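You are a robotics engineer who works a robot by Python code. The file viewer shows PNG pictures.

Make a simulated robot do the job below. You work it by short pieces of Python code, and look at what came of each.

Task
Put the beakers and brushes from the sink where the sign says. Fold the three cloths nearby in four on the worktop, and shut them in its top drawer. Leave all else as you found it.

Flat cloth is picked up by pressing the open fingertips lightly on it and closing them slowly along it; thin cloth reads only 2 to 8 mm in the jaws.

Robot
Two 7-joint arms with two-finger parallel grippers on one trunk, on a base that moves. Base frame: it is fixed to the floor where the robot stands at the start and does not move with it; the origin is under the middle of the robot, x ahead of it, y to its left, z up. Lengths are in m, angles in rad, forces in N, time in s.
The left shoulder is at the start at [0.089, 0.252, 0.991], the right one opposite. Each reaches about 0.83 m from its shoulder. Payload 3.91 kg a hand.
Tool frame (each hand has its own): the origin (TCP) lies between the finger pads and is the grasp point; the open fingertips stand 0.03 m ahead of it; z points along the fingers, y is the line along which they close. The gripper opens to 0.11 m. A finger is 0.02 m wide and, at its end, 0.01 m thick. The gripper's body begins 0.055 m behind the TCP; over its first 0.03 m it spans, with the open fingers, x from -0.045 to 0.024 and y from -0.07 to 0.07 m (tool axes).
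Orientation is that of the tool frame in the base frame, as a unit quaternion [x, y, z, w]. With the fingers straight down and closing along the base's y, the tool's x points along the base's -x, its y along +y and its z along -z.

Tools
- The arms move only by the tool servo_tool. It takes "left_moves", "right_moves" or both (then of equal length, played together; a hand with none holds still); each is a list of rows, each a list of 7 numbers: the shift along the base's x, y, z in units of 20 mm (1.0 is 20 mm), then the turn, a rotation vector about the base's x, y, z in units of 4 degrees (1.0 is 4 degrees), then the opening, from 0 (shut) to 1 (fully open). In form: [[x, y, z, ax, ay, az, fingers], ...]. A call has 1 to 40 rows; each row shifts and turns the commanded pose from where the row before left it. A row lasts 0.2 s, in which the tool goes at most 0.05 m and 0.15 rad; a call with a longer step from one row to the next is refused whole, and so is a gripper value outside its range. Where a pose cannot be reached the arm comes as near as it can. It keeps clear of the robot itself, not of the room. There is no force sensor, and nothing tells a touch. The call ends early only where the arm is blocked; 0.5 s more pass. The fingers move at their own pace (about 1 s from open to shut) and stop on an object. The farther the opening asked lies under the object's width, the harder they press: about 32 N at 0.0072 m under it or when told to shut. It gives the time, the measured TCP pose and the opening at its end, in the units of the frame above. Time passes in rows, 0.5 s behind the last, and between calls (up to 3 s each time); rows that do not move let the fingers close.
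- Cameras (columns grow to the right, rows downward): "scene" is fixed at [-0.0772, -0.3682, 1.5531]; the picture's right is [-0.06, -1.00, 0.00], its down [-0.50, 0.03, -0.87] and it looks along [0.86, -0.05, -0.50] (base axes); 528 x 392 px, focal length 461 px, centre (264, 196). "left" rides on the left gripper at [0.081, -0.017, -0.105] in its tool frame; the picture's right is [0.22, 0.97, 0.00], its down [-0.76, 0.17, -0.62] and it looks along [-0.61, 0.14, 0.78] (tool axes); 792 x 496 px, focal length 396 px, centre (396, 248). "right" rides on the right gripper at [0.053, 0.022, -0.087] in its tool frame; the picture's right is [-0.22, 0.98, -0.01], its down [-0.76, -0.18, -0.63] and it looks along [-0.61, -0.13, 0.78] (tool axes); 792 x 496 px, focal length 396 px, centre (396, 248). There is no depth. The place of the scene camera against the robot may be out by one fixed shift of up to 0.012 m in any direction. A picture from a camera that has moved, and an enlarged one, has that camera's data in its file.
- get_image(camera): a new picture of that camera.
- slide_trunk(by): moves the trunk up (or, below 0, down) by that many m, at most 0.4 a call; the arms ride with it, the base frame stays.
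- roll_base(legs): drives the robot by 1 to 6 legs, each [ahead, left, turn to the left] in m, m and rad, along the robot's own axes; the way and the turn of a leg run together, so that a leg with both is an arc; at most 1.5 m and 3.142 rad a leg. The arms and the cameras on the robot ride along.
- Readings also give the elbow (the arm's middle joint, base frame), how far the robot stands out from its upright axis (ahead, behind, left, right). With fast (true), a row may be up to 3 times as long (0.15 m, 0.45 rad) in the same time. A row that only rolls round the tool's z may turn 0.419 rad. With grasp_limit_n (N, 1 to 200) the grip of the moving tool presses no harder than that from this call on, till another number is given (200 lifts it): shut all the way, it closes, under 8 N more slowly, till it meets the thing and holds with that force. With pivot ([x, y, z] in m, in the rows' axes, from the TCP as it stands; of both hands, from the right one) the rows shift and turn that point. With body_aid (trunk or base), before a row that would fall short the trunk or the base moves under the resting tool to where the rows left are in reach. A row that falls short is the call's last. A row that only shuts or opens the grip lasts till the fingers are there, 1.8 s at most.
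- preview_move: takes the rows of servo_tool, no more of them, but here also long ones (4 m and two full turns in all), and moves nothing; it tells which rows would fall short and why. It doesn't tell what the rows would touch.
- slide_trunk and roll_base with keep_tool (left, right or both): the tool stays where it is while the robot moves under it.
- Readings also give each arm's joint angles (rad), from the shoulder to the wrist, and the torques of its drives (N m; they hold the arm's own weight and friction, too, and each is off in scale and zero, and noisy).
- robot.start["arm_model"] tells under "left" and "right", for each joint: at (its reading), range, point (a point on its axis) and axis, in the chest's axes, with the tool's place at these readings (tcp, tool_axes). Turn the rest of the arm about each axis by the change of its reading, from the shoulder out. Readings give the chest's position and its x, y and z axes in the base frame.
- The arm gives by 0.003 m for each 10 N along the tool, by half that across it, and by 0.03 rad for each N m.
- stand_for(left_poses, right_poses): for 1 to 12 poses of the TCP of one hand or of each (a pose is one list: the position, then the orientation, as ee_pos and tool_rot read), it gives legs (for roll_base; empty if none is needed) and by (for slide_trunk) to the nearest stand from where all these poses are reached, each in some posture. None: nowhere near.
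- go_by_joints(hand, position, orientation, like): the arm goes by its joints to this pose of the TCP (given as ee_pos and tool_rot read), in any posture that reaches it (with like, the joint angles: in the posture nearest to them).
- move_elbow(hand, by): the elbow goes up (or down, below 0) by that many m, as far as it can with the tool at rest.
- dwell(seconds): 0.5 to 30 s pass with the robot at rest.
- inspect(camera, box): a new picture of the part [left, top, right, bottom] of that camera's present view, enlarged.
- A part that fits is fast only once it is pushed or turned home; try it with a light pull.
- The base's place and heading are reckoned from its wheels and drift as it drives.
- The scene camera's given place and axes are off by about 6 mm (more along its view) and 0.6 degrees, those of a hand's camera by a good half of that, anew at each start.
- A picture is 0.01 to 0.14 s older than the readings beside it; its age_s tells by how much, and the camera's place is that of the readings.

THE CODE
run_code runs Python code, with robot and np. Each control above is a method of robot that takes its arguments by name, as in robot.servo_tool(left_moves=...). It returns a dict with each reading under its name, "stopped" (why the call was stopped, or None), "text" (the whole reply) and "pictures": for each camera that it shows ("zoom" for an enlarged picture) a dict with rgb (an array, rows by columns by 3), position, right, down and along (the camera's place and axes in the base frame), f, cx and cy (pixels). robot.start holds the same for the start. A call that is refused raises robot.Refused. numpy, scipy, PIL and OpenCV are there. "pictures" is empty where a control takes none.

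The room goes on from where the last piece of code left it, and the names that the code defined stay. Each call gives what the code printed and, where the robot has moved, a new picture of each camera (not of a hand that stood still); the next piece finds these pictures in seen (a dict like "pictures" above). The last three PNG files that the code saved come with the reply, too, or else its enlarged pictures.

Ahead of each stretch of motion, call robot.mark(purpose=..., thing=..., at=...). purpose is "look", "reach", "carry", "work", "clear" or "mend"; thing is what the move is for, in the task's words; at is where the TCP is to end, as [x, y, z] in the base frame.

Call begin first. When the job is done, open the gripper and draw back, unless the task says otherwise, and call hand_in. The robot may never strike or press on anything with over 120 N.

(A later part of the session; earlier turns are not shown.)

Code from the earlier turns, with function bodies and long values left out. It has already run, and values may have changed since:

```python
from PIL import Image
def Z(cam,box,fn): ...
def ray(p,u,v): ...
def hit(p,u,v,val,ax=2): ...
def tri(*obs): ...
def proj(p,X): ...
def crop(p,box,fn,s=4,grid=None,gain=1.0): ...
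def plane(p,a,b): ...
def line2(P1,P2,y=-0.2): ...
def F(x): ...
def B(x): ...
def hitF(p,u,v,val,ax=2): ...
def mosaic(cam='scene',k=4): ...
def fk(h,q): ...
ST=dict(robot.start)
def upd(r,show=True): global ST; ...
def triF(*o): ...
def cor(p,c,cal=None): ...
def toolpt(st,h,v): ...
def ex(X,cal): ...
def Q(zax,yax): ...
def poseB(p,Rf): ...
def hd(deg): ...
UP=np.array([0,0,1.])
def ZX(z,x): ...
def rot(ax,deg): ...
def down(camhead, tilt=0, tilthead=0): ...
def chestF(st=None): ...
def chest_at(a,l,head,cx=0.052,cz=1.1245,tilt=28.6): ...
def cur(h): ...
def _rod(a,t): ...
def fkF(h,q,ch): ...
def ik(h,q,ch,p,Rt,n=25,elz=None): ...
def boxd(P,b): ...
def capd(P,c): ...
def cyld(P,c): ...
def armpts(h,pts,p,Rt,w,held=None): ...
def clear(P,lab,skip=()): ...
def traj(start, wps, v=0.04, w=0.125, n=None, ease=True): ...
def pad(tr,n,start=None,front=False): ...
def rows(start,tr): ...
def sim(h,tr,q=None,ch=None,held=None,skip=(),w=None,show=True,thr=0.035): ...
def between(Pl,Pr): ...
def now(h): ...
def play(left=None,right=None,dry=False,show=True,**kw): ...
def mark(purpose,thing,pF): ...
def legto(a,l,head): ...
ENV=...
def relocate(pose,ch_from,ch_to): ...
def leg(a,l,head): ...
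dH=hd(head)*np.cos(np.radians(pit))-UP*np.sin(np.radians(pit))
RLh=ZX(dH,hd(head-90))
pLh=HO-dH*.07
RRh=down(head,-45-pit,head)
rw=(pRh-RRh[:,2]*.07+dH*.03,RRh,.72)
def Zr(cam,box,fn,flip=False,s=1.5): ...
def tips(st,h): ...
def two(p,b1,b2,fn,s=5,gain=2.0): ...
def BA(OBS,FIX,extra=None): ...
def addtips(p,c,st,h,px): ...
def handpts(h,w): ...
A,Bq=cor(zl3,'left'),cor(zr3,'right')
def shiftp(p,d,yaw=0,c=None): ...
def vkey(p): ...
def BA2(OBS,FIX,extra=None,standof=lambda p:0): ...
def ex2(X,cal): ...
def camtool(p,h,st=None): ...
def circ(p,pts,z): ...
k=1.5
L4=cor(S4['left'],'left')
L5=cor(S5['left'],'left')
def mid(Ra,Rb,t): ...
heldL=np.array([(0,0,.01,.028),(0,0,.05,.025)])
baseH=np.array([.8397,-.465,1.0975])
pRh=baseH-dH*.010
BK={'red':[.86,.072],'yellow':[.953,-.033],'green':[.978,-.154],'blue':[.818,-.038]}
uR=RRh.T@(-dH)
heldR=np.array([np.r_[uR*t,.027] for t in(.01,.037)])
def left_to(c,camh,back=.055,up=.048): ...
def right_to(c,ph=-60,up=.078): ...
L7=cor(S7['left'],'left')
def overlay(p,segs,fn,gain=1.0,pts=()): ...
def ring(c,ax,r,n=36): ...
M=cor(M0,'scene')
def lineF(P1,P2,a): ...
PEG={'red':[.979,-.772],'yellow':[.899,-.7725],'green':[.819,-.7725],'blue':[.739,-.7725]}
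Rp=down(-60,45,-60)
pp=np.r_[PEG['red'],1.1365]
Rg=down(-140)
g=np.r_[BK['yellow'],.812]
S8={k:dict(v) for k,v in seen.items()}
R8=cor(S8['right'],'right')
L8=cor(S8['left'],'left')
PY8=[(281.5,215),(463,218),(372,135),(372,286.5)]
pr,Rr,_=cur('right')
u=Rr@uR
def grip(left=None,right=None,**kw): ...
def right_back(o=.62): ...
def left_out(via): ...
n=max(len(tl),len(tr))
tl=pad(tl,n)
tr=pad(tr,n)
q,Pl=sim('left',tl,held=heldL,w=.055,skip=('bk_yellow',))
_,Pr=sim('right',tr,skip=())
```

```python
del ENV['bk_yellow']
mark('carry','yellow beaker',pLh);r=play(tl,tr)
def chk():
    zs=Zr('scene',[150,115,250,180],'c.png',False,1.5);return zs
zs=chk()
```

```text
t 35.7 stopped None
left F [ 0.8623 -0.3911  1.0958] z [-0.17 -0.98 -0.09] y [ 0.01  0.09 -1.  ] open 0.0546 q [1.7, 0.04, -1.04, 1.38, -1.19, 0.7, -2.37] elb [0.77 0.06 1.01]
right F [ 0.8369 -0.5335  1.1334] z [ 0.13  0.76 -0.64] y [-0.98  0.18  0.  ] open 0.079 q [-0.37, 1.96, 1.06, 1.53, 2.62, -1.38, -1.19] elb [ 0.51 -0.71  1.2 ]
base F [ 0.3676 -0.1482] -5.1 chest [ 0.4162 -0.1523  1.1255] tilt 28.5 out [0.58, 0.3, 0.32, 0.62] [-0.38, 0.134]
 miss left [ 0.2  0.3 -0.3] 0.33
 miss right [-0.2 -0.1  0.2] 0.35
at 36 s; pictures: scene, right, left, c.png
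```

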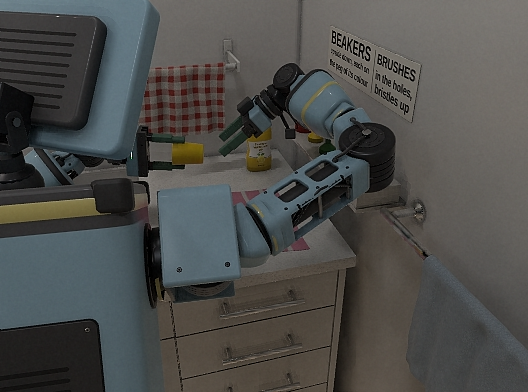

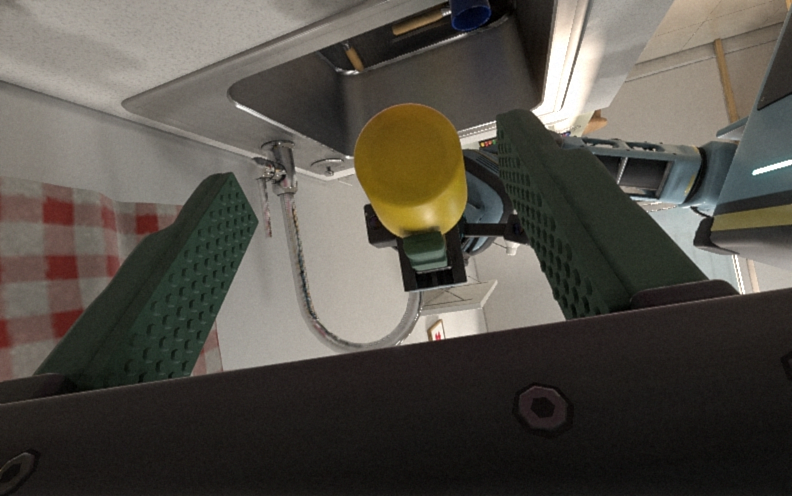

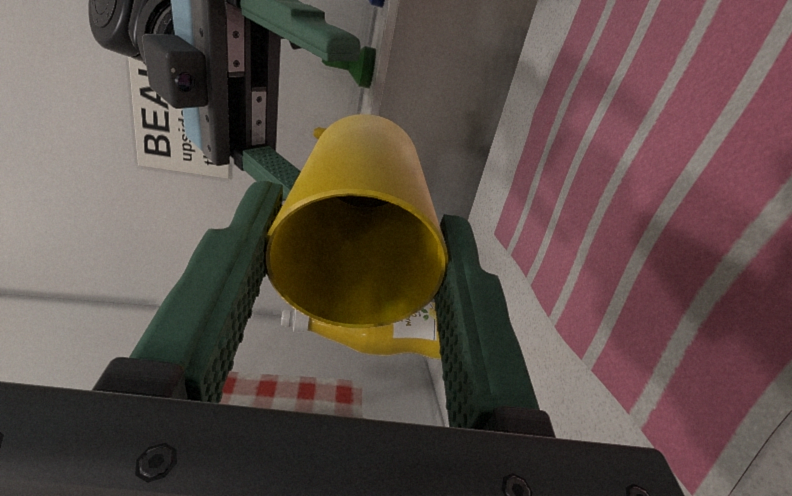

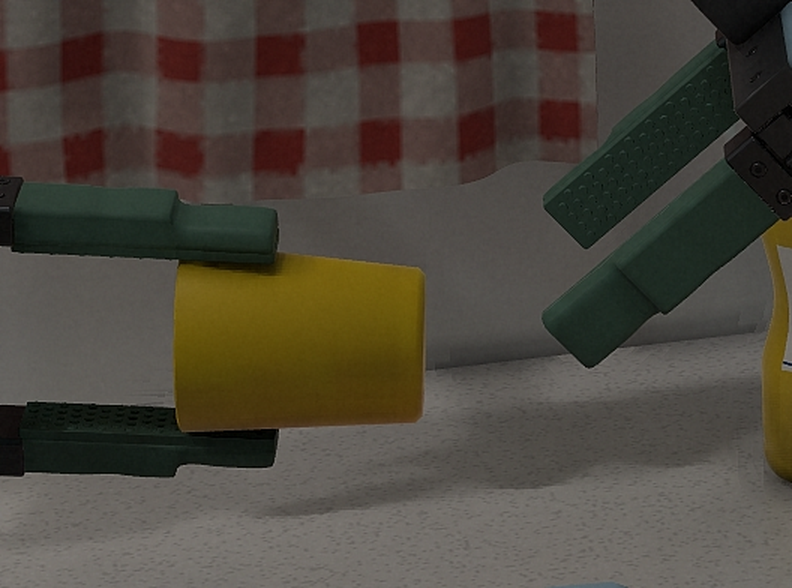

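```python
def take(name,px,spx):
    Rn=cor(seen['right'],'right');b,e=triF((cor(zs,'scene'),spx[0]/1.5,spx[1]/1.5),(Rn,*px));print('base',b,e)
    global pRh
    pRh=b-dH*.009
    tr=traj(now('right'),[(pRh,RRh,.72)],v=.03);tr+=[(pRh,RRh,.72),(pRh,RRh,0)]
    sim('right',tr,w=.08);assert np.linalg.norm(b-baseH)<.012
    mark('reach',name+' beaker',pRh);play(None,tr,grasp_limit_n=14)
take('yellow',(409,157),(421,344))
sL=(now('left')[0],now('left')[1],.74)
def plan_next(nxt,camh,peg,ph=-60,**kw):
    sL=(now('left')[0],now('left')[1],.74)
    tl=[sL]*3+traj(sL,left_to(nxt,camh,**kw));tr=[now('right')]+traj(now('right'),right_to(peg,ph,.072))
    n=max(len(tl),len(tr));tl=pad(tl,n);tr=pad(tr,n)
    q,Pl=sim('left',tl);qr,Pr=sim('right',tr,held=heldR,w=.049);print(between(Pl[3:],Pr[3:]))
    g=np.r_[BK[nxt],.812];sim('left',traj(tl[-1],[(g+hd(camh)*.01+UP*.022,tl[-1][1],.74),(g,tl[-1][1],.74)]),q=q,skip=('bk_'+nxt,))
    sim('right',traj(tr[-1],[(np.r_[PEG[peg],1.132],tr[-1][1],0)]),q=qr,held=heldR,w=.049,skip=('shelf','peg_'+peg))
    play(tl,tr,dry=True);return tl,tr
tl,tr=plan_next('green',-175,'yellow')
```

```text
base [ 0.8367 -0.4652  1.0992] [0.0014, 0.0014]
right 7 rows err 0.0000 q [-0.41, 2.0, 1.04, 1.74, 2.6, -1.13, -1.11] elb [ 0.52 -0.71  1.2 ] margin j5 0.24 {'block': (0.027, 'elbow', 4)}
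t 39.3 stopped None
left F [ 0.862  -0.391   1.0957] z [-0.17 -0.98 -0.09] y [ 0.01  0.09 -1.  ] open 0.0546 q [1.7, 0.04, -1.04, 1.38, -1.19, 0.7, -2.37] elb [0.77 0.06 1.01]
right F [ 0.8381 -0.4568  1.0993] z [ 0.13  0.75 -0.64] y [-0.99  0.17 -0.  ] open 0.0485 q [-0.41, 2.0, 1.04, 1.74, 2.6, -1.13, -1.12] elb [ 0.52 -0.71  1.2 ]
base F [ 0.3676 -0.1482] -5.1 chest [ 0.4162 -0.1524  1.1255] tilt 28.5 out [0.58, 0.3, 0.32, 0.62] [-0.38, 0.134]
 miss right [-0.2 -0.5 -0.7] 0.2
left 18 rows err 0.0001 q [2.05, 0.23, -1.75, 1.36, -1.55, 1.39, -1.84] elb [0.79 0.12 1.11] margin j2 0.44 {'front': (0.029, 'elbow', 0), 'tap1': (0.004, 'fore', 16)}
right 18 rows err 0.0000 q [-0.12, 2.2, 0.78, 1.35, 1.33, -1.42, -1.96] elb [ 0.53 -0.67  1.28] margin j5 0.26 {'wallR': (0.018, 'hand', 17), 'block': (0.025, 'elbow', 2), 'railR': (0.034, 'elbow', 2), 'peg_red': (0.032, 'hand', 17), 'peg_yellow': (0.016, 'hand', 16)}
(0.071, 0)
left 4 rows err 0.0000 q [1.96, 0.12, -1.77, 1.01, -1.55, 1.33, -2.07] elb [0.79 0.08 1.07] margin j2 0.52 {'tap1': (0.001, 'fore', 0)}
right 4 rows err 0.0000 q [-0.18, 2.12, 0.73, 1.49, 1.23, -1.35, -1.81] elb [ 0.53 -0.69  1.25] margin j2 0.38 {'wallR': (0.018, 'hand', 0), 'peg_red': (0.012, 'hand', 2), 'peg_green': (0.027, 'hand', 3)}
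preview 18 every row is in reach
at 39 s; pictures: scene, right
```

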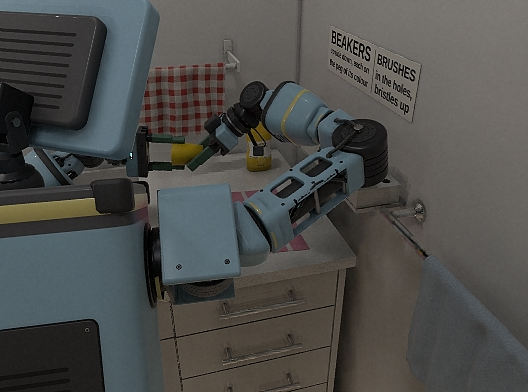

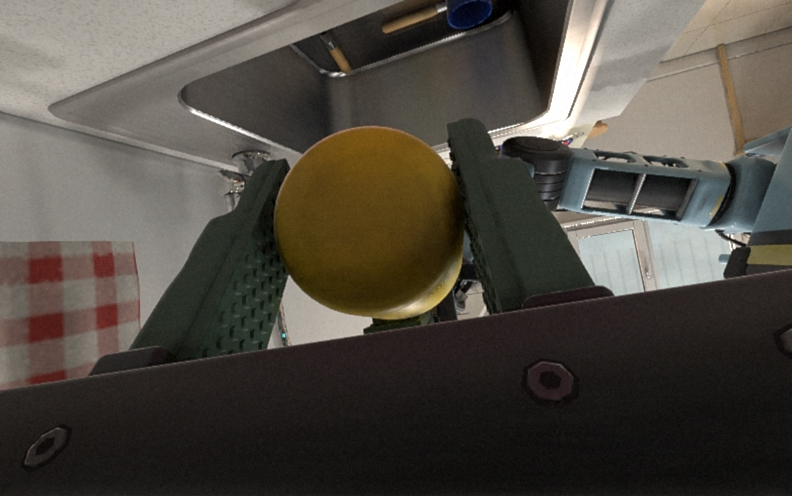

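```python
def left_to(c,camh,back=.055,up=.012):
    g=np.r_[BK[c],.812];Rg=down(camh);lk=g+hd(camh)*back+UP*up
    return [(np.array([.825,-.27,1.06]),mid(RLh,Rg,.45),.74),(np.array([.85,-.17,.92]),mid(RLh,Rg,.97),.74),(lk+hd(camh)*.035+UP*.02,Rg,.74),(lk,Rg,.74)]
def plan_next(nxt,camh,peg,ph=-60,**kw):
    sL=(now('left')[0],now('left')[1],.74)
    tl=[sL]*3+traj(sL,left_to(nxt,camh,**kw));tr=[now('right')]+traj(now('right'),right_to(peg,ph,.072))
    n=max(len(tl),len(tr));tl=pad(tl,n);tr=pad(tr,n)
    q,Pl=sim('left',tl);qr,Pr=sim('right',tr,held=heldR,w=.049);print(between(Pl[3:],Pr[3:]))
    g=np.r_[BK[nxt],.812];sim('left',traj(tl[-1],[(g,tl[-1][1],.74)],v=.015),q=q,skip=('bk_'+nxt,))
    sim('right',traj(tr[-1],[(np.r_[PEG[peg],1.132],tr[-1][1],0)]),q=qr,held=heldR,w=.049,skip=('shelf','peg_'+peg))
    play(tl,tr,dry=True);return tl,tr
tl,tr=plan_next('green',-175,'yellow',-65)
```

```text
left 20 rows err 0.0000 q [2.01, 0.21, -1.8, 1.33, -1.57, 1.33, -1.84] elb [0.79 0.11 1.09] margin j2 0.44 {'front': (0.029, 'elbow', 0), 'righttop': (0.034, 'hand', 14), 'tap1': (0.022, 'fore', 4), 'bk_green': (0.032, 'hand', 19)}
right 20 rows err 0.0000 q [-0.13, 2.24, 0.76, 1.31, 1.34, -1.46, -1.88] elb [ 0.54 -0.66  1.28] margin j5 0.26 {'wallR': (0.019, 'hand', 17), 'block': (0.025, 'elbow', 2), 'railR': (0.034, 'elbow', 2), 'peg_red': (0.032, 'hand', 17), 'peg_yellow': (0.016, 'hand', 16)}
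(0.07, 0)
left 6 rows err 0.0001 q [1.96, 0.12, -1.78, 1.01, -1.54, 1.33, -2.07] elb [0.79 0.08 1.08] margin j2 0.52 {'tap1': (0.021, 'fore', 4)}
right 4 rows err 0.0000 q [-0.19, 2.17, 0.71, 1.46, 1.25, -1.38, -1.74] elb [ 0.54 -0.68  1.26] margin j2 0.34 {'wallR': (0.019, 'hand', 0), 'peg_red': (0.013, 'hand', 2), 'peg_green': (0.027, 'hand', 3)}
preview 20 every row is in reach
at 39 s; pictures: scene
```

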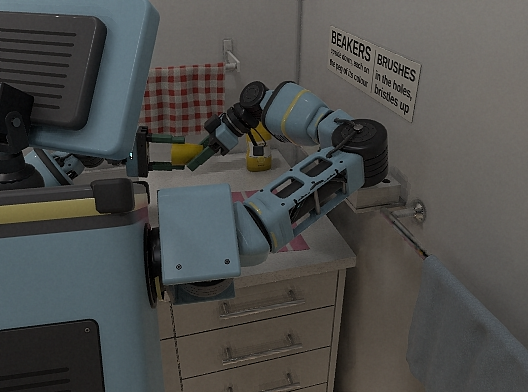

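```python
mark('carry','yellow beaker',np.r_[PEG['yellow'],1.132]);r=play(tl,tr)
def pegview(fn='a.png'):
    Rn=cor(seen['right'],'right');pr,Rr,_=cur('right');u=Rr@uR;z=1.069
    segs=[((.555,-.831,z),(1.018,-.831,z)),((.558,-.723,z),(1.018,-.722,z)),((1.018,-.831,z),(1.018,-.722,z))]
    overlay(Rn,segs+ring(pr-u*.009,u,.0225)+ring(pr+u*.064,u,.0277)+sum([ring(np.r_[PEG[c],1.083],UP,.0215) for c in PEG],[]),fn,1.3)
seen['right']=robot.get_image(camera='right')['pictures']['right'];pegview()
```

```text
t 43.9 stopped None
left F [ 0.921  -0.1586  0.8236] z [-0.01  0.   -1.  ] y [-0.09  1.    0.  ] open 0.0814 q [2.0, 0.21, -1.78, 1.32, -1.58, 1.34, -1.84] elb [0.79 0.11 1.09]
right F [ 0.8993 -0.7722  1.2059] z [ 0.3  -0.64 -0.71] y [-0.91 -0.42  0.  ] open 0.0485 q [-0.14, 2.24, 0.77, 1.31, 1.33, -1.46, -1.88] elb [ 0.54 -0.66  1.28]
base F [ 0.3676 -0.1482] -5.1 chest [ 0.4162 -0.1524  1.1257] tilt 28.5 out [0.63, 0.3, 0.36, 0.62] [-0.38, 0.134]
 miss left [-0.2 -0.5 -0.4] 0.37
 miss right [ 0.3  0.3 -0.1] 0.24
at 44 s; pictures: scene, right, left, a.png
```

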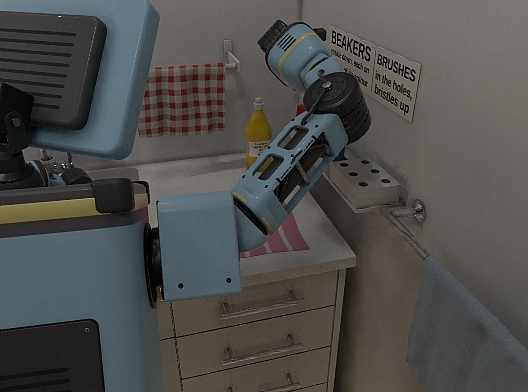

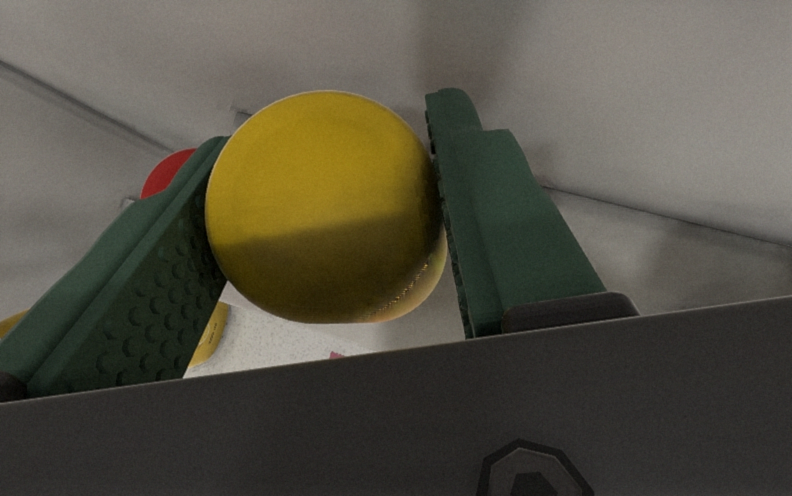

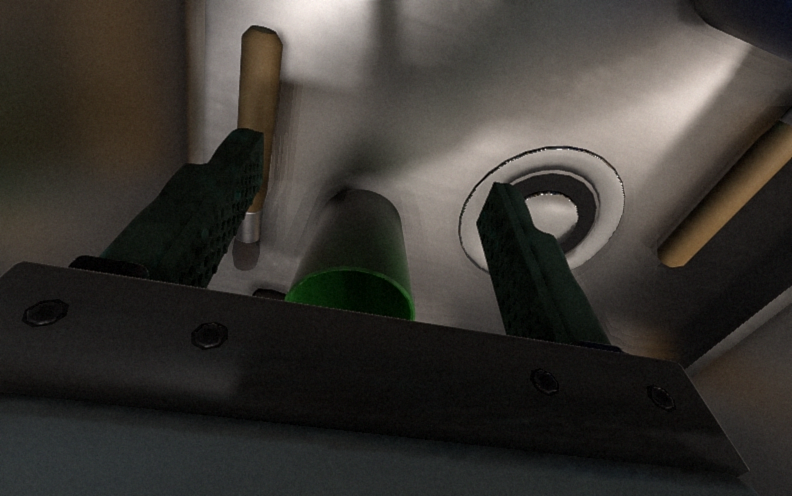

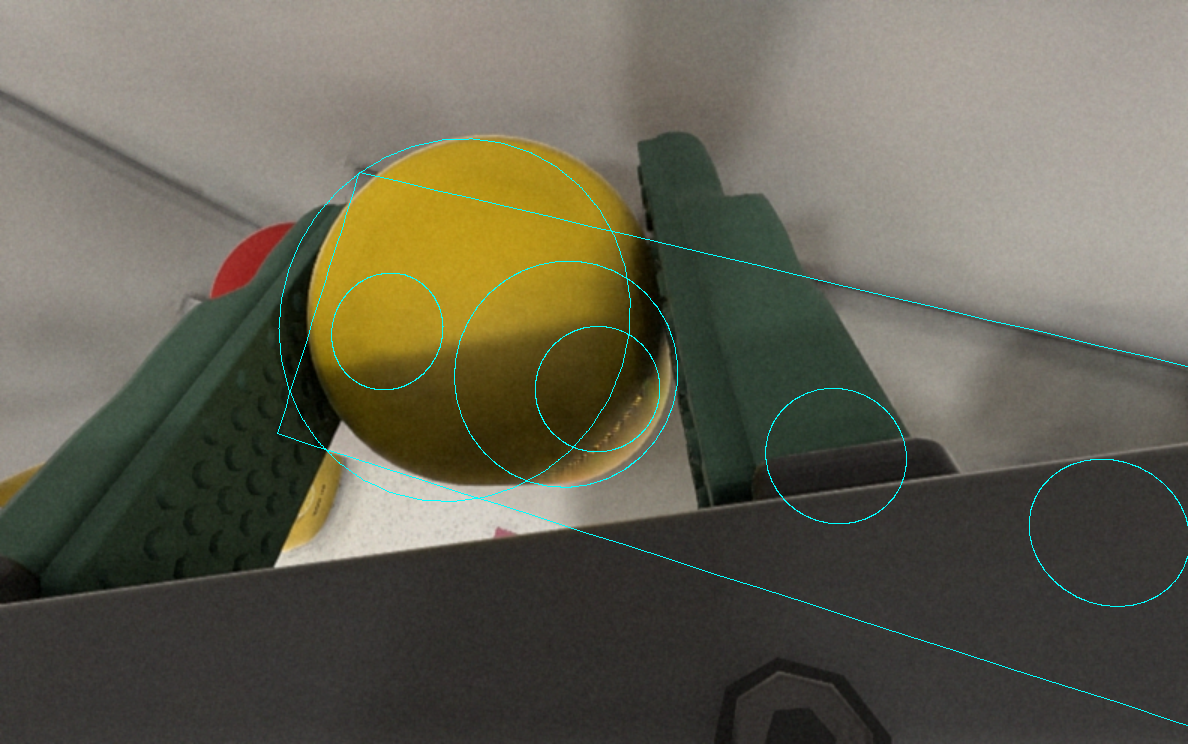

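```python
S9={k:dict(v) for k,v in seen.items()};L9=cor(S9['left'],'left')
PG9=[(285,300),(414,308),(350,266),(316,274),(390,277)]
for z in(.802,.807,.812):print(z,circ(L9,PG9,z))
print('R brush',[hitF(L9,u_,v,.746).tolist() for u_,v in((262,27),(249,212),(247,243),(245,268))])
c,_=circ(L9,PG9,.807);assert np.linalg.norm(c-BK['green'])<.008
BK['green']=list((c*.7+np.array(BK['green'])*.3))
def lower_and_reach(peg,nxt,xy=None):
    Rp=now('right')[1];Rp=cur('right')[1];pp=np.r_[PEG[peg] if xy is None else xy,1.1325]
    tr=traj(now('right'),[(pp+UP*.05,Rp,0),(pp,Rp,0)],v=.018)
    tl=None
    if nxt:
        Rg=cur('left')[1];Rg=ZX(-UP,Rg[:,0]);g=np.r_[BK[nxt],.812];tl=traj(now('left'),[(g,Rg,.74)],n=len(tr));sim('left',tl,skip=('bk_'+nxt,))
    sim('right',tr,held=heldR,w=.049,skip=('peg_'+peg,'shelf'))
    mark('carry',peg+' beaker',pp);return play(tl,tr)
r=lower_and_reach('yellow','green',[.9005,-.772])
```

```text
0.802 (array([ 0.9846, -0.1528]), np.float64(0.0576))
0.807 (array([ 0.9791, -0.1537]), np.float64(0.0553))
0.812 (array([ 0.9735, -0.1546]), np.float64(0.0529))
R brush [[0.8942, -0.2146, 0.746], [0.984, -0.2124, 0.746], [1.0054, -0.2118, 0.746], [1.0248, -0.2115, 0.746]]
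left 6 rows err 0.0000 q [1.96, 0.11, -1.77, 1.0, -1.55, 1.34, -2.08] elb [0.79 0.08 1.07] margin j2 0.52 {'tap1': (0.022, 'fore', 4)}
right 6 rows err 0.0001 q [-0.2, 2.17, 0.72, 1.45, 1.25, -1.39, -1.74] elb [ 0.54 -0.68  1.26] margin j2 0.33 {'wallR': (0.02, 'hand', 0), 'peg_red': (0.011, 'hand', 3), 'peg_green': (0.028, 'hand', 5)}
t 45.8 stopped None
left F [ 0.9779 -0.1531  0.8127] z [ 0. -0. -1.] y [-0.09  1.   -0.  ] open 0.0814 q [1.96, 0.12, -1.76, 1.0, -1.56, 1.34, -2.07] elb [0.79 0.08 1.07]
right F [ 0.9002 -0.7718  1.1331] z [ 0.3  -0.64 -0.71] y [-0.91 -0.42  0.  ] open 0.0485 q [-0.2, 2.17, 0.71, 1.45, 1.25, -1.39, -1.74] elb [ 0.54 -0.68  1.26]
base F [ 0.3676 -0.1482] -5.1 chest [ 0.4162 -0.1524  1.1257] tilt 28.5 out [0.66, 0.3, 0.34, 0.62] [-0.38, 0.134]
 miss left [-0.2  0.5  0.7] 0.11
 miss right [-0.3  0.2  0.6] 0.14
at 46 s; pictures: scene, right, left
```

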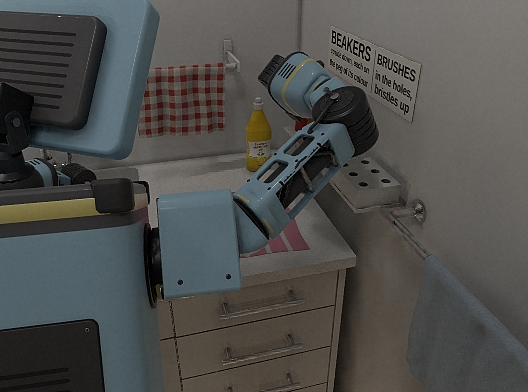

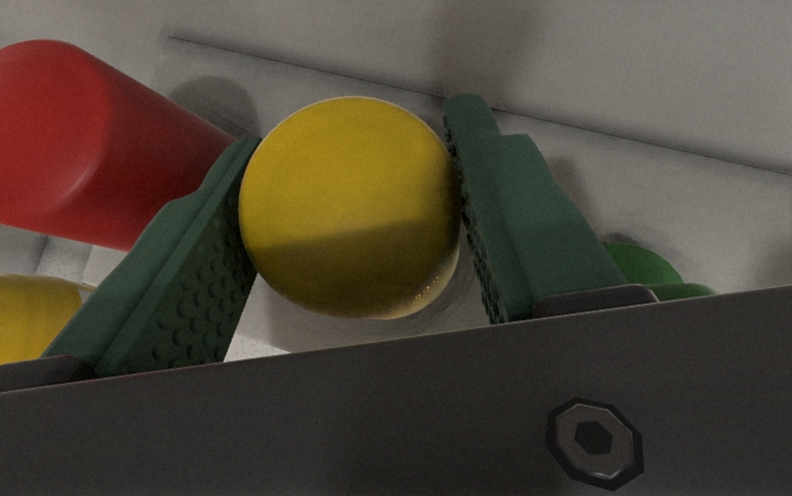

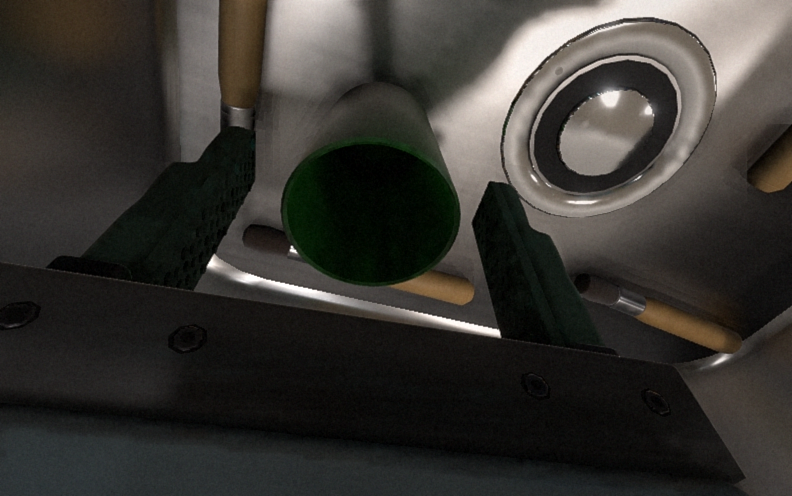

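```python
S10={k:dict(v) for k,v in seen.items()};ST10=dict(ST)
mark('clear','yellow beaker',cur('right')[0])
r=grip(0,.555,grasp_limit_n=12,show=False);print(ST['left_opening'],ST['right_opening'])
Image.fromarray(robot.get_image(camera='right')['pictures']['right']['rgb']).save('a.png')
ENV['peg_yellow']=('y',[.9005,-.772,.025,1.07,1.143]);ENV['peg_red']=('y',PEG['red']+[.025,1.07,1.143])
rw=(rw[0],rw[1],.72)
def right_back(o=.555):
    p,Rp,_=now('right')
    return [(p-Rp[:,2]*.06,Rp,o),(np.array([(p[0]+rw[0][0])/2-.005,-.63,1.20]),mid(Rp,RRh,.45),.72),rw]
tl=traj(now('left'),left_out([((.968,-.155,.825),0),((.90,-.165,.85),0),((.85,-.185,.97),.15),((.835,-.28,1.07),.62)]))
tr=traj(now('right'),right_back());n=max(len(tl),len(tr));tl=pad(tl,n);tr=pad(tr,n)
q,Pl=sim('left',tl,held=heldL,w=.055,skip=('bk_green',));_,Pr=sim('right',tr,skip=());print(between(Pl,Pr));play(tl,tr,dry=True)
```

```text
0.0552 0.0614
left 18 rows err 0.0000 q [1.7, 0.04, -1.04, 1.37, -1.18, 0.7, -2.38] elb [0.77 0.06 1.01] margin j2 0.44 {'front': (0.031, 'elbow', 17), 'floor': (0.015, 'hand', 0), 'tap1': (0.012, 'fore', 0), 'tap2': (0.033, 'fore', 11)}
right 18 rows err 0.0000 q [-0.39, 1.95, 1.08, 1.53, 2.61, -1.38, -1.19] elb [ 0.51 -0.71  1.2 ] margin j5 0.25 {'wallR': (0.03, 'hand', 0), 'block': (0.028, 'elbow', 17), 'peg_red': (0.013, 'hand', 0), 'peg_yellow': (0.005, 'hand', 0), 'peg_green': (0.024, 'hand', 0)}
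(0.057, 17)
preview 18 every row is in reach
at 48 s; pictures: scene, right, left, a.png
```

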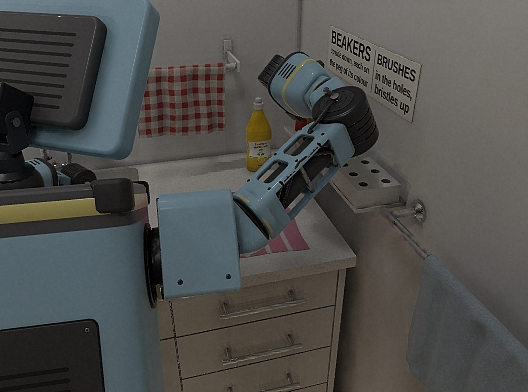

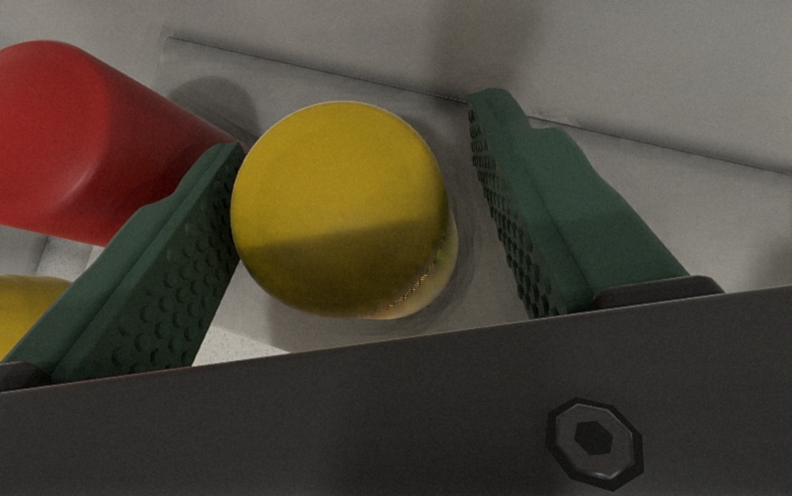

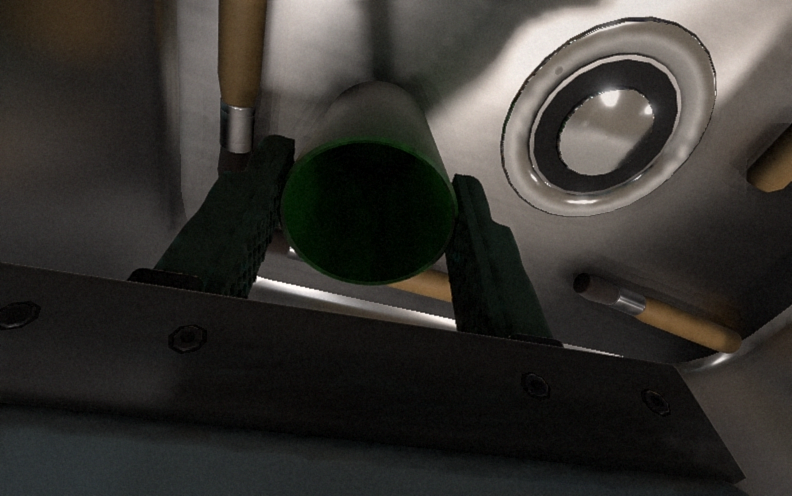

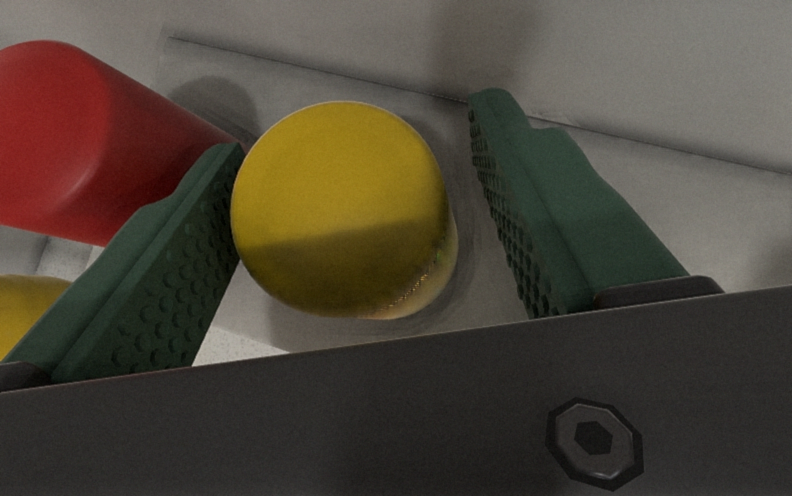

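```python
S11={k:dict(v) for k,v in seen.items()}
del ENV['bk_green']
tl=traj(now('left'),left_out([((.962,-.156,.821),0),((.895,-.168,.85),0),((.85,-.185,.97),.15),((.835,-.28,1.07),.62)]))
n=max(len(tl),len(tr));tl=pad(tl,n);tr=pad(tr,n)
q,Pl=sim('left',tl,held=heldL,w=.055)
mark('carry','green beaker',pLh);r=play(tl,tr)
zs=chk()
```

```text
left 18 rows err 0.0000 q [1.7, 0.04, -1.04, 1.37, -1.18, 0.7, -2.38] elb [0.77 0.06 1.01] margin j2 0.44 {'front': (0.03, 'elbow', 17), 'floor': (0.009, 'hand', 0), 'tap1': (0.018, 'fore', 0), 'tap2': (0.033, 'fore', 11)}
t 52.4 stopped None
left F [ 0.8628 -0.3914  1.0957] z [-0.17 -0.98 -0.09] y [ 0.02  0.09 -1.  ] open 0.0552 q [1.7, 0.04, -1.05, 1.38, -1.18, 0.69, -2.38] elb [0.77 0.06 1.01]
right F [ 0.8367 -0.5336  1.1336] z [ 0.14  0.75 -0.64] y [-0.98  0.17 -0.  ] open 0.0795 q [-0.39, 1.95, 1.08, 1.54, 2.61, -1.38, -1.19] elb [ 0.51 -0.71  1.2 ]
base F [ 0.3676 -0.1482] -5.1 chest [ 0.4162 -0.1525  1.1259] tilt 28.5 out [0.58, 0.3, 0.32, 0.62] [-0.38, 0.134]
 miss left [ 0.7 -0.  -0.4] 0.36
 miss right [-0.3 -0.2  0.4] 0.24
at 52 s; pictures: scene, right, left, c.png
```

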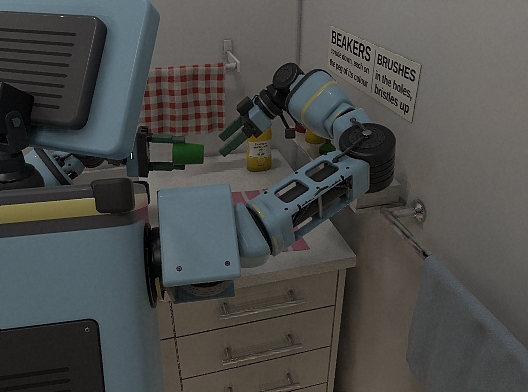

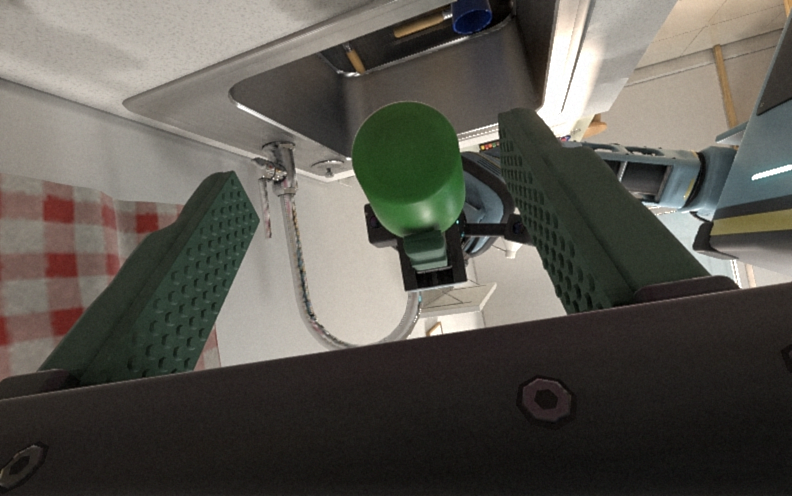

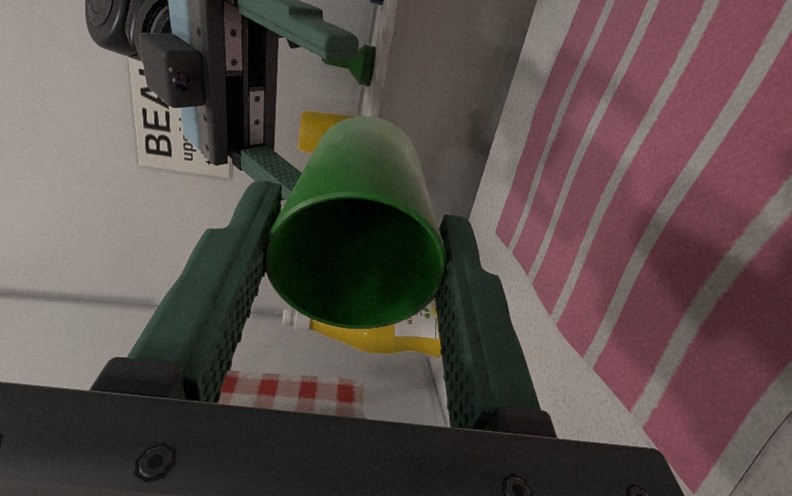

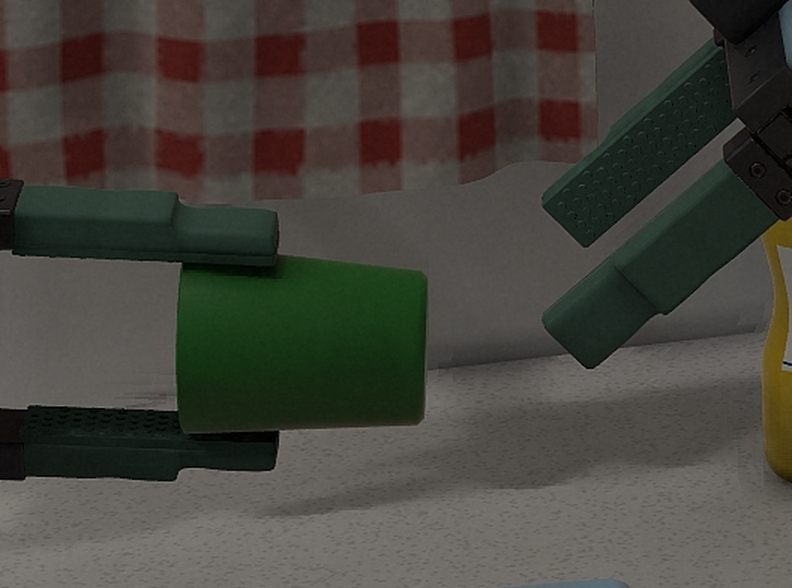

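```python
take('green',(406,155),(423,347))
def left_to(c,camh,**k):
    g=np.r_[BK[c],.812];Rg=down(camh);lk=g+UP*.055
    return [(np.array([.825,-.26,1.08]),mid(RLh,Rg,.4),.74),(np.array([.818,-.07,.98]),mid(RLh,Rg,.9),.74),(lk,Rg,.74)]
tl,tr=plan_next('blue',-105,'green',-65)
```

```text
base [ 0.8381 -0.4658  1.0978] [0.0017, 0.0017]
right 7 rows err 0.0000 q [-0.43, 2.0, 1.06, 1.74, 2.59, -1.13, -1.11] elb [ 0.53 -0.71  1.2 ] margin j5 0.26 {'block': (0.024, 'elbow', 4)}
t 56.4 stopped None
left F [ 0.8625 -0.3912  1.0954] z [-0.17 -0.98 -0.09] y [ 0.02  0.09 -1.  ] open 0.0552 q [1.7, 0.04, -1.05, 1.37, -1.17, 0.7, -2.39] elb [0.77 0.06 1.01]
right F [ 0.8397 -0.4568  1.0986] z [ 0.14  0.76 -0.64] y [-0.98  0.18 -0.  ] open 0.0483 q [-0.43, 2.0, 1.05, 1.74, 2.59, -1.12, -1.11] elb [ 0.52 -0.71  1.2 ]
base F [ 0.3676 -0.1482] -5.1 chest [ 0.4162 -0.1524  1.1259] tilt 28.5 out [0.58, 0.3, 0.32, 0.62] [-0.38, 0.134]
 miss right [0.1 0.2 0. ] 0.62
left 22 rows err 0.0001 q [2.18, 0.65, -1.89, 2.03, -1.6, 1.31, -0.38] elb [0.75 0.25 1.14] margin j4 0.44 {'front': (0.027, 'hand', 21), 'tap1': (0.028, 'fore', 4), 'bk_blue': (0.03, 'hand', 21)}
right 22 rows err 0.0000 q [0.05, 1.99, 0.8, 1.63, 1.2, -1.65, -1.87] elb [ 0.47 -0.71  1.25] margin j6 0.25 {'wallR': (0.019, 'hand', 17), 'block': (0.023, 'elbow', 2), 'railR': (0.033, 'elbow', 2), 'peg_green': (0.016, 'hand', 16)}
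(0.069, 0)
left 6 rows err 0.0001 q [2.08, 0.62, -1.95, 1.98, -1.71, 1.23, -0.37] elb [0.76 0.24 1.11] margin j4 0.49 {'front': (0.025, 'hand', 1)}
right 4 rows err 0.0000 q [-0.02, 1.89, 0.74, 1.76, 1.11, -1.59, -1.75] elb [ 0.47 -0.72  1.21] margin j6 0.36 {'wallR': (0.019, 'hand', 0), 'peg_yellow': (0.015, 'hand', 2), 'peg_blue': (0.027, 'hand', 3)}
preview 22 every row is in reach
at 56 s; pictures: scene, right
```

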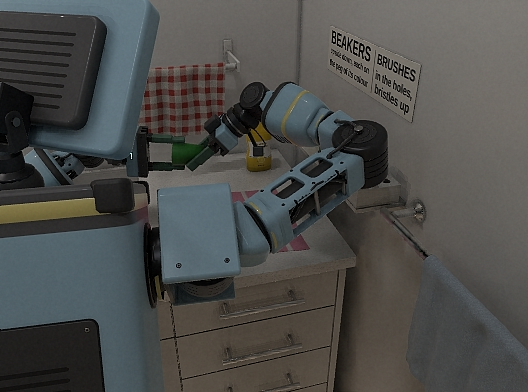

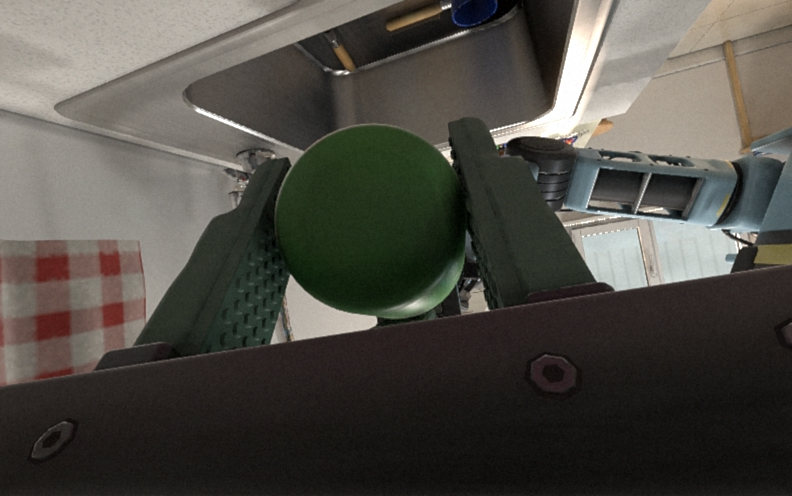

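```python
mark('carry','green beaker',np.r_[PEG['green'],1.132]);r=play(tl,tr)
seen['right']=robot.get_image(camera='right')['pictures']['right'];pegview()
R11=cor(S10['right'],'right');print('green peg edge',[hitF(R11,u_,v,1.082)[:2].tolist() for u_,v in((605,244),(645,248),(682,281))],circ(R11,[(605,244),(645,248),(668,262),(682,281)],1.082))
```

```text
t 61.4 stopped None
left F [ 0.8154 -0.0404  0.8668] z [ 0.    0.01 -1.  ] y [-0.97  0.26 -0.  ] open 0.0813 q [2.17, 0.65, -1.88, 2.03, -1.61, 1.32, -0.37] elb [0.75 0.25 1.14]
right F [ 0.8187 -0.7723  1.2057] z [ 0.29 -0.64 -0.71] y [-0.91 -0.42  0.01] open 0.0483 q [0.04, 1.99, 0.81, 1.63, 1.2, -1.66, -1.87] elb [ 0.47 -0.71  1.25]
base F [ 0.3676 -0.1482] -5.1 chest [ 0.4161 -0.1523  1.1266] tilt 28.5 out [0.55, 0.3, 0.5, 0.62] [-0.38, 0.134]
 miss left [-0.3 -0.4 -0.2] 0.43
 miss right [-0.3  0.2 -0.3] 0.55
green peg edge [[0.8311, -0.7905], [0.8195, -0.7924], [0.8071, -0.7852]] (array([ 0.8222, -0.7735]), np.float64(0.0383))
at 61 s; pictures: scene, right, left, a.png
```

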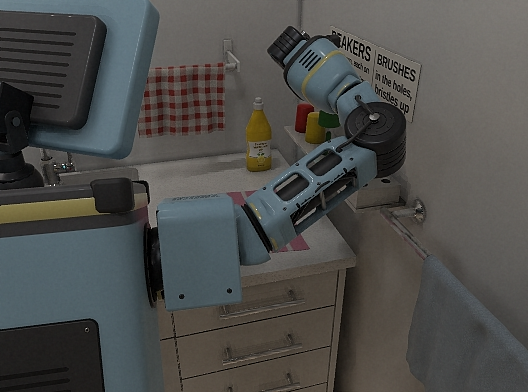

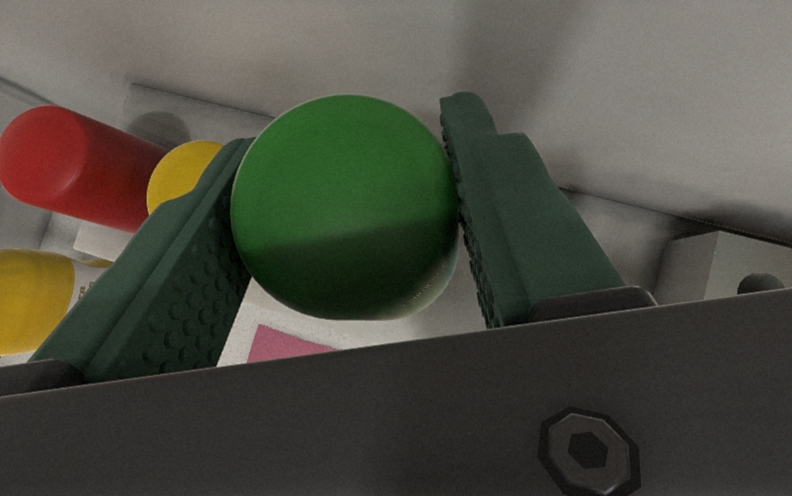

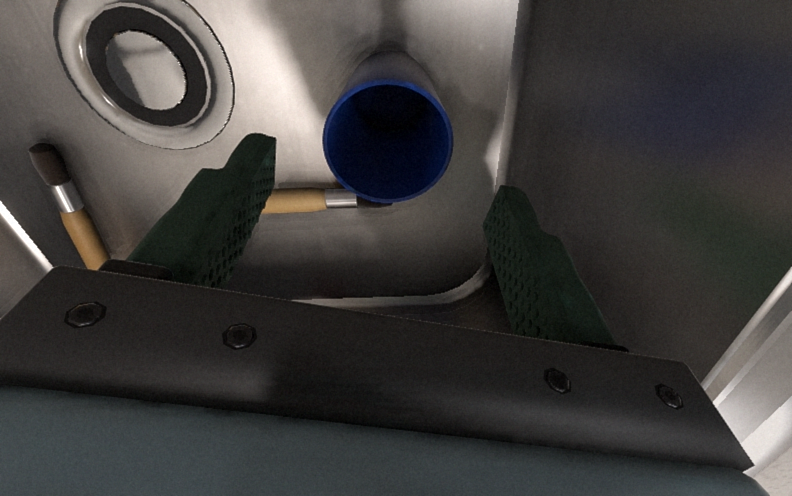

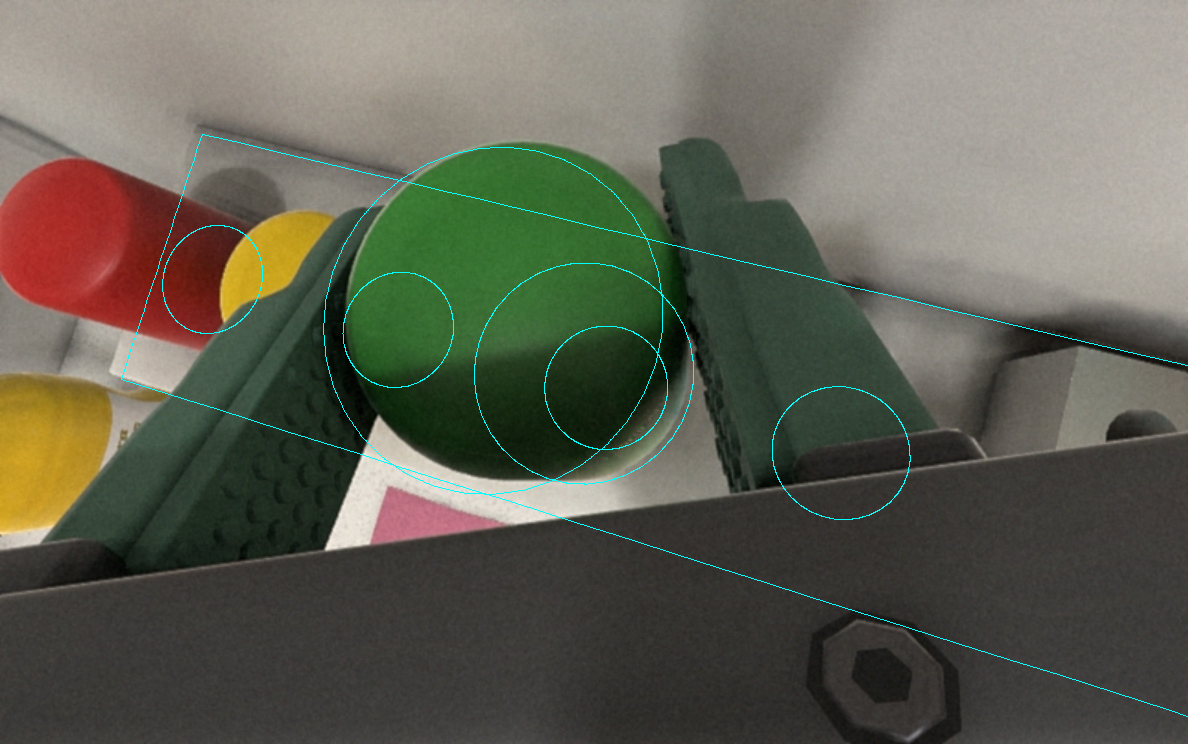

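```python
S12={k:dict(v) for k,v in seen.items()};L12=cor(S12['left'],'left');R12=cor(S12['right'],'right')
print('block corner',triF((M,1480,628),(R12,718,231)),hitF(M,1480,628,1.11),hitF(R12,718,231,1.11))
c,d=circ(L12,[(323,140),(453,143),(388,80),(388,203)],.807);print(c,d)
assert np.linalg.norm(c-BK['blue'])<.008
BK['blue']=list(c)
r=lower_and_reach('green','blue',[.8215,-.773])
```

```text
block corner (array([ 0.6918, -0.819 ,  1.1085]), [0.0018, 0.0018]) [ 0.6898 -0.8198  1.11  ] [ 0.6935 -0.8167  1.11  ]
[ 0.8156 -0.0418] 0.0556
left 6 rows err 0.0001 q [2.07, 0.62, -1.94, 1.98, -1.72, 1.24, -0.36] elb [0.76 0.24 1.11] margin j4 0.49 {'front': (0.025, 'hand', 1)}
right 6 rows err 0.0000 q [-0.04, 1.91, 0.75, 1.75, 1.11, -1.59, -1.75] elb [ 0.47 -0.72  1.22] margin j6 0.35 {'wallR': (0.019, 'hand', 1), 'peg_yellow': (0.013, 'hand', 3), 'peg_blue': (0.029, 'hand', 5)}
t 63.0 stopped None
left F [ 0.8157 -0.0412  0.812 ] z [ 0. -0. -1.] y [-0.97  0.26 -0.  ] open 0.0813 q [2.06, 0.62, -1.93, 1.98, -1.72, 1.24, -0.36] elb [0.76 0.24 1.1 ]
right F [ 0.822  -0.7731  1.1329] z [ 0.29 -0.65 -0.71] y [-0.91 -0.42  0.01] open 0.0483 q [-0.02, 1.91, 0.74, 1.75, 1.12, -1.58, -1.74] elb [ 0.47 -0.72  1.22]
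base F [ 0.3676 -0.1482] -5.1 chest [ 0.4162 -0.1523  1.1265] tilt 28.5 out [0.55, 0.3, 0.49, 0.63] [-0.38, 0.134]
 miss left [0.1 0.6 0. ] 0.14
 miss right [ 0.5 -0.1  0.4] 0.2
at 63 s; pictures: scene, right, left
```

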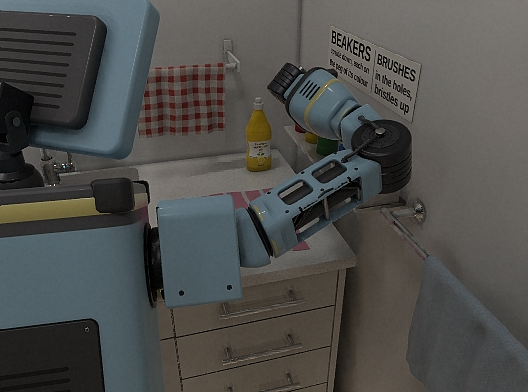

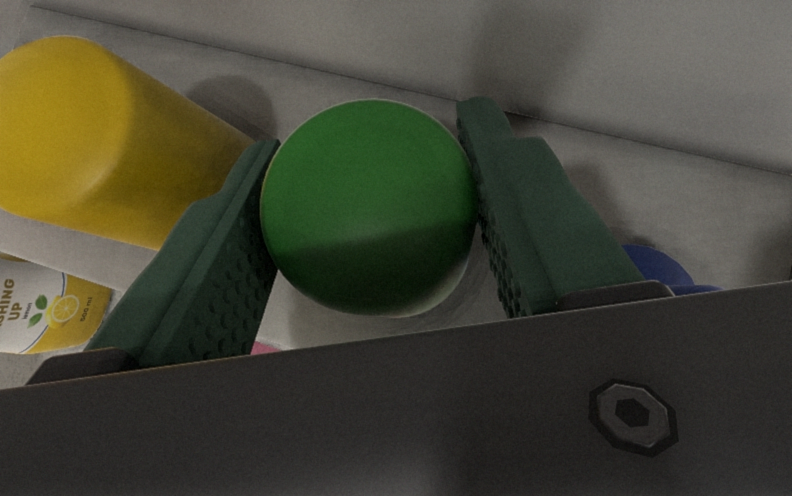

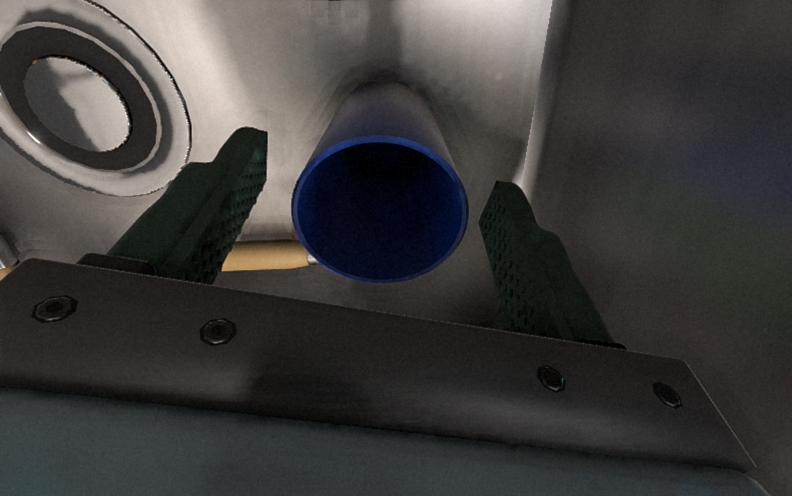

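```python
S13={k:dict(v) for k,v in seen.items()};ST13=dict(ST)
mark('clear','green beaker',cur('right')[0])
r=grip(0,.555,grasp_limit_n=12,show=False);print(ST['left_opening'],ST['right_opening'])
Image.fromarray(robot.get_image(camera='right')['pictures']['right']['rgb']).save('a.png')
ENV['peg_green']=('y',[.8215,-.773,.025,1.07,1.143]);del ENV['bk_blue']
print('blue peg',circ(cor(S13['right'],'right'),[(622,245),(650,249),(675,262),(693,283)],1.082))
tl=traj(now('left'),left_out([((.817,-.05,.90),0),((.82,-.12,1.0),.2),((.83,-.27,1.075),.65)]))
tr=traj(now('right'),right_back());n=max(len(tl),len(tr));tl=pad(tl,n);tr=pad(tr,n)
q,Pl=sim('left',tl,held=heldL,w=.055);qr,Pr=sim('right',tr,skip=());print(between(Pl,Pr));t_=play(tl,tr,dry=True)
for ph in(-65,-50,-80):
    t2=traj(rw,[(pRh,RRh,0)])+traj((pRh,RRh,0),right_to('blue',ph,.072));t2+=traj(t2[-1],[(np.r_[PEG['blue'],1.132],t2[-1][1],0)])
    sim('right',t2,q=qr,held=heldR,w=.055,skip=('shelf','peg_blue'))
assert .05<ST['left_opening']<.058 and 'every' in t_
```

```text
0.0542 0.0613
blue peg (array([ 0.7428, -0.7716]), np.float64(0.0422))
left 21 rows err 0.0001 q [1.72, 0.05, -1.08, 1.37, -1.13, 0.67, -2.4] elb [0.77 0.06 1.02] margin j4 0.45 {'front': (0.025, 'hand', 0), 'floor': (0.02, 'hand', 0), 'tap1': (0.026, 'fore', 18)}
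right 21 rows err 0.0000 q [-0.4, 1.95, 1.09, 1.53, 2.61, -1.38, -1.19] elb [ 0.51 -0.71  1.2 ] margin j6 0.22 {'wallR': (0.029, 'hand', 0), 'block': (0.028, 'elbow', 17), 'peg_yellow': (0.013, 'hand', 0), 'peg_green': (0.005, 'hand', 0), 'peg_blue': (0.025, 'hand', 0)}
(0.057, 20)
preview 21 every row is in reach
right 25 rows err 0.0000 q [0.11, 1.6, 0.85, 2.01, 0.98, -1.84, -1.87] elb [ 0.41 -0.74  1.14] margin j6 0.10 {'wallR': (0.017, 'elbow', 24), 'block': (0.01, 'hand', 24), 'railR': (-0.022, 'elbow', 24), 'towel': (-0.013, 'elbow', 24), 'peg_green': (0.013, 'hand', 23)}
right 26 rows err 0.0000 q [0.08, 1.49, 0.97, 2.04, 1.02, -1.73, -2.16] elb [ 0.4  -0.74  1.11] margin j6 0.16 {'wallR': (0.013, 'hand', 21), 'block': (0.012, 'hand', 24), 'railR': (-0.051, 'elbow', 25), 'towel': (-0.048, 'elbow', 25), 'peg_green': (0.012, 'hand', 24)}
right 25 rows err 0.0000 q [0.13, 1.75, 0.71, 1.94, 1.04, -1.91, -1.59] elb [ 0.43 -0.73  1.18] margin j6 0.04 {'wallR': (0.023, 'elbow', 24), 'block': (0.004, 'hand', 24), 'railR': (0.02, 'elbow', 24), 'towel': (0.033, 'elbow', 24), 'peg_green': (0.014, 'hand', 24)}
at 66 s; pictures: scene, right, left, a.png
```

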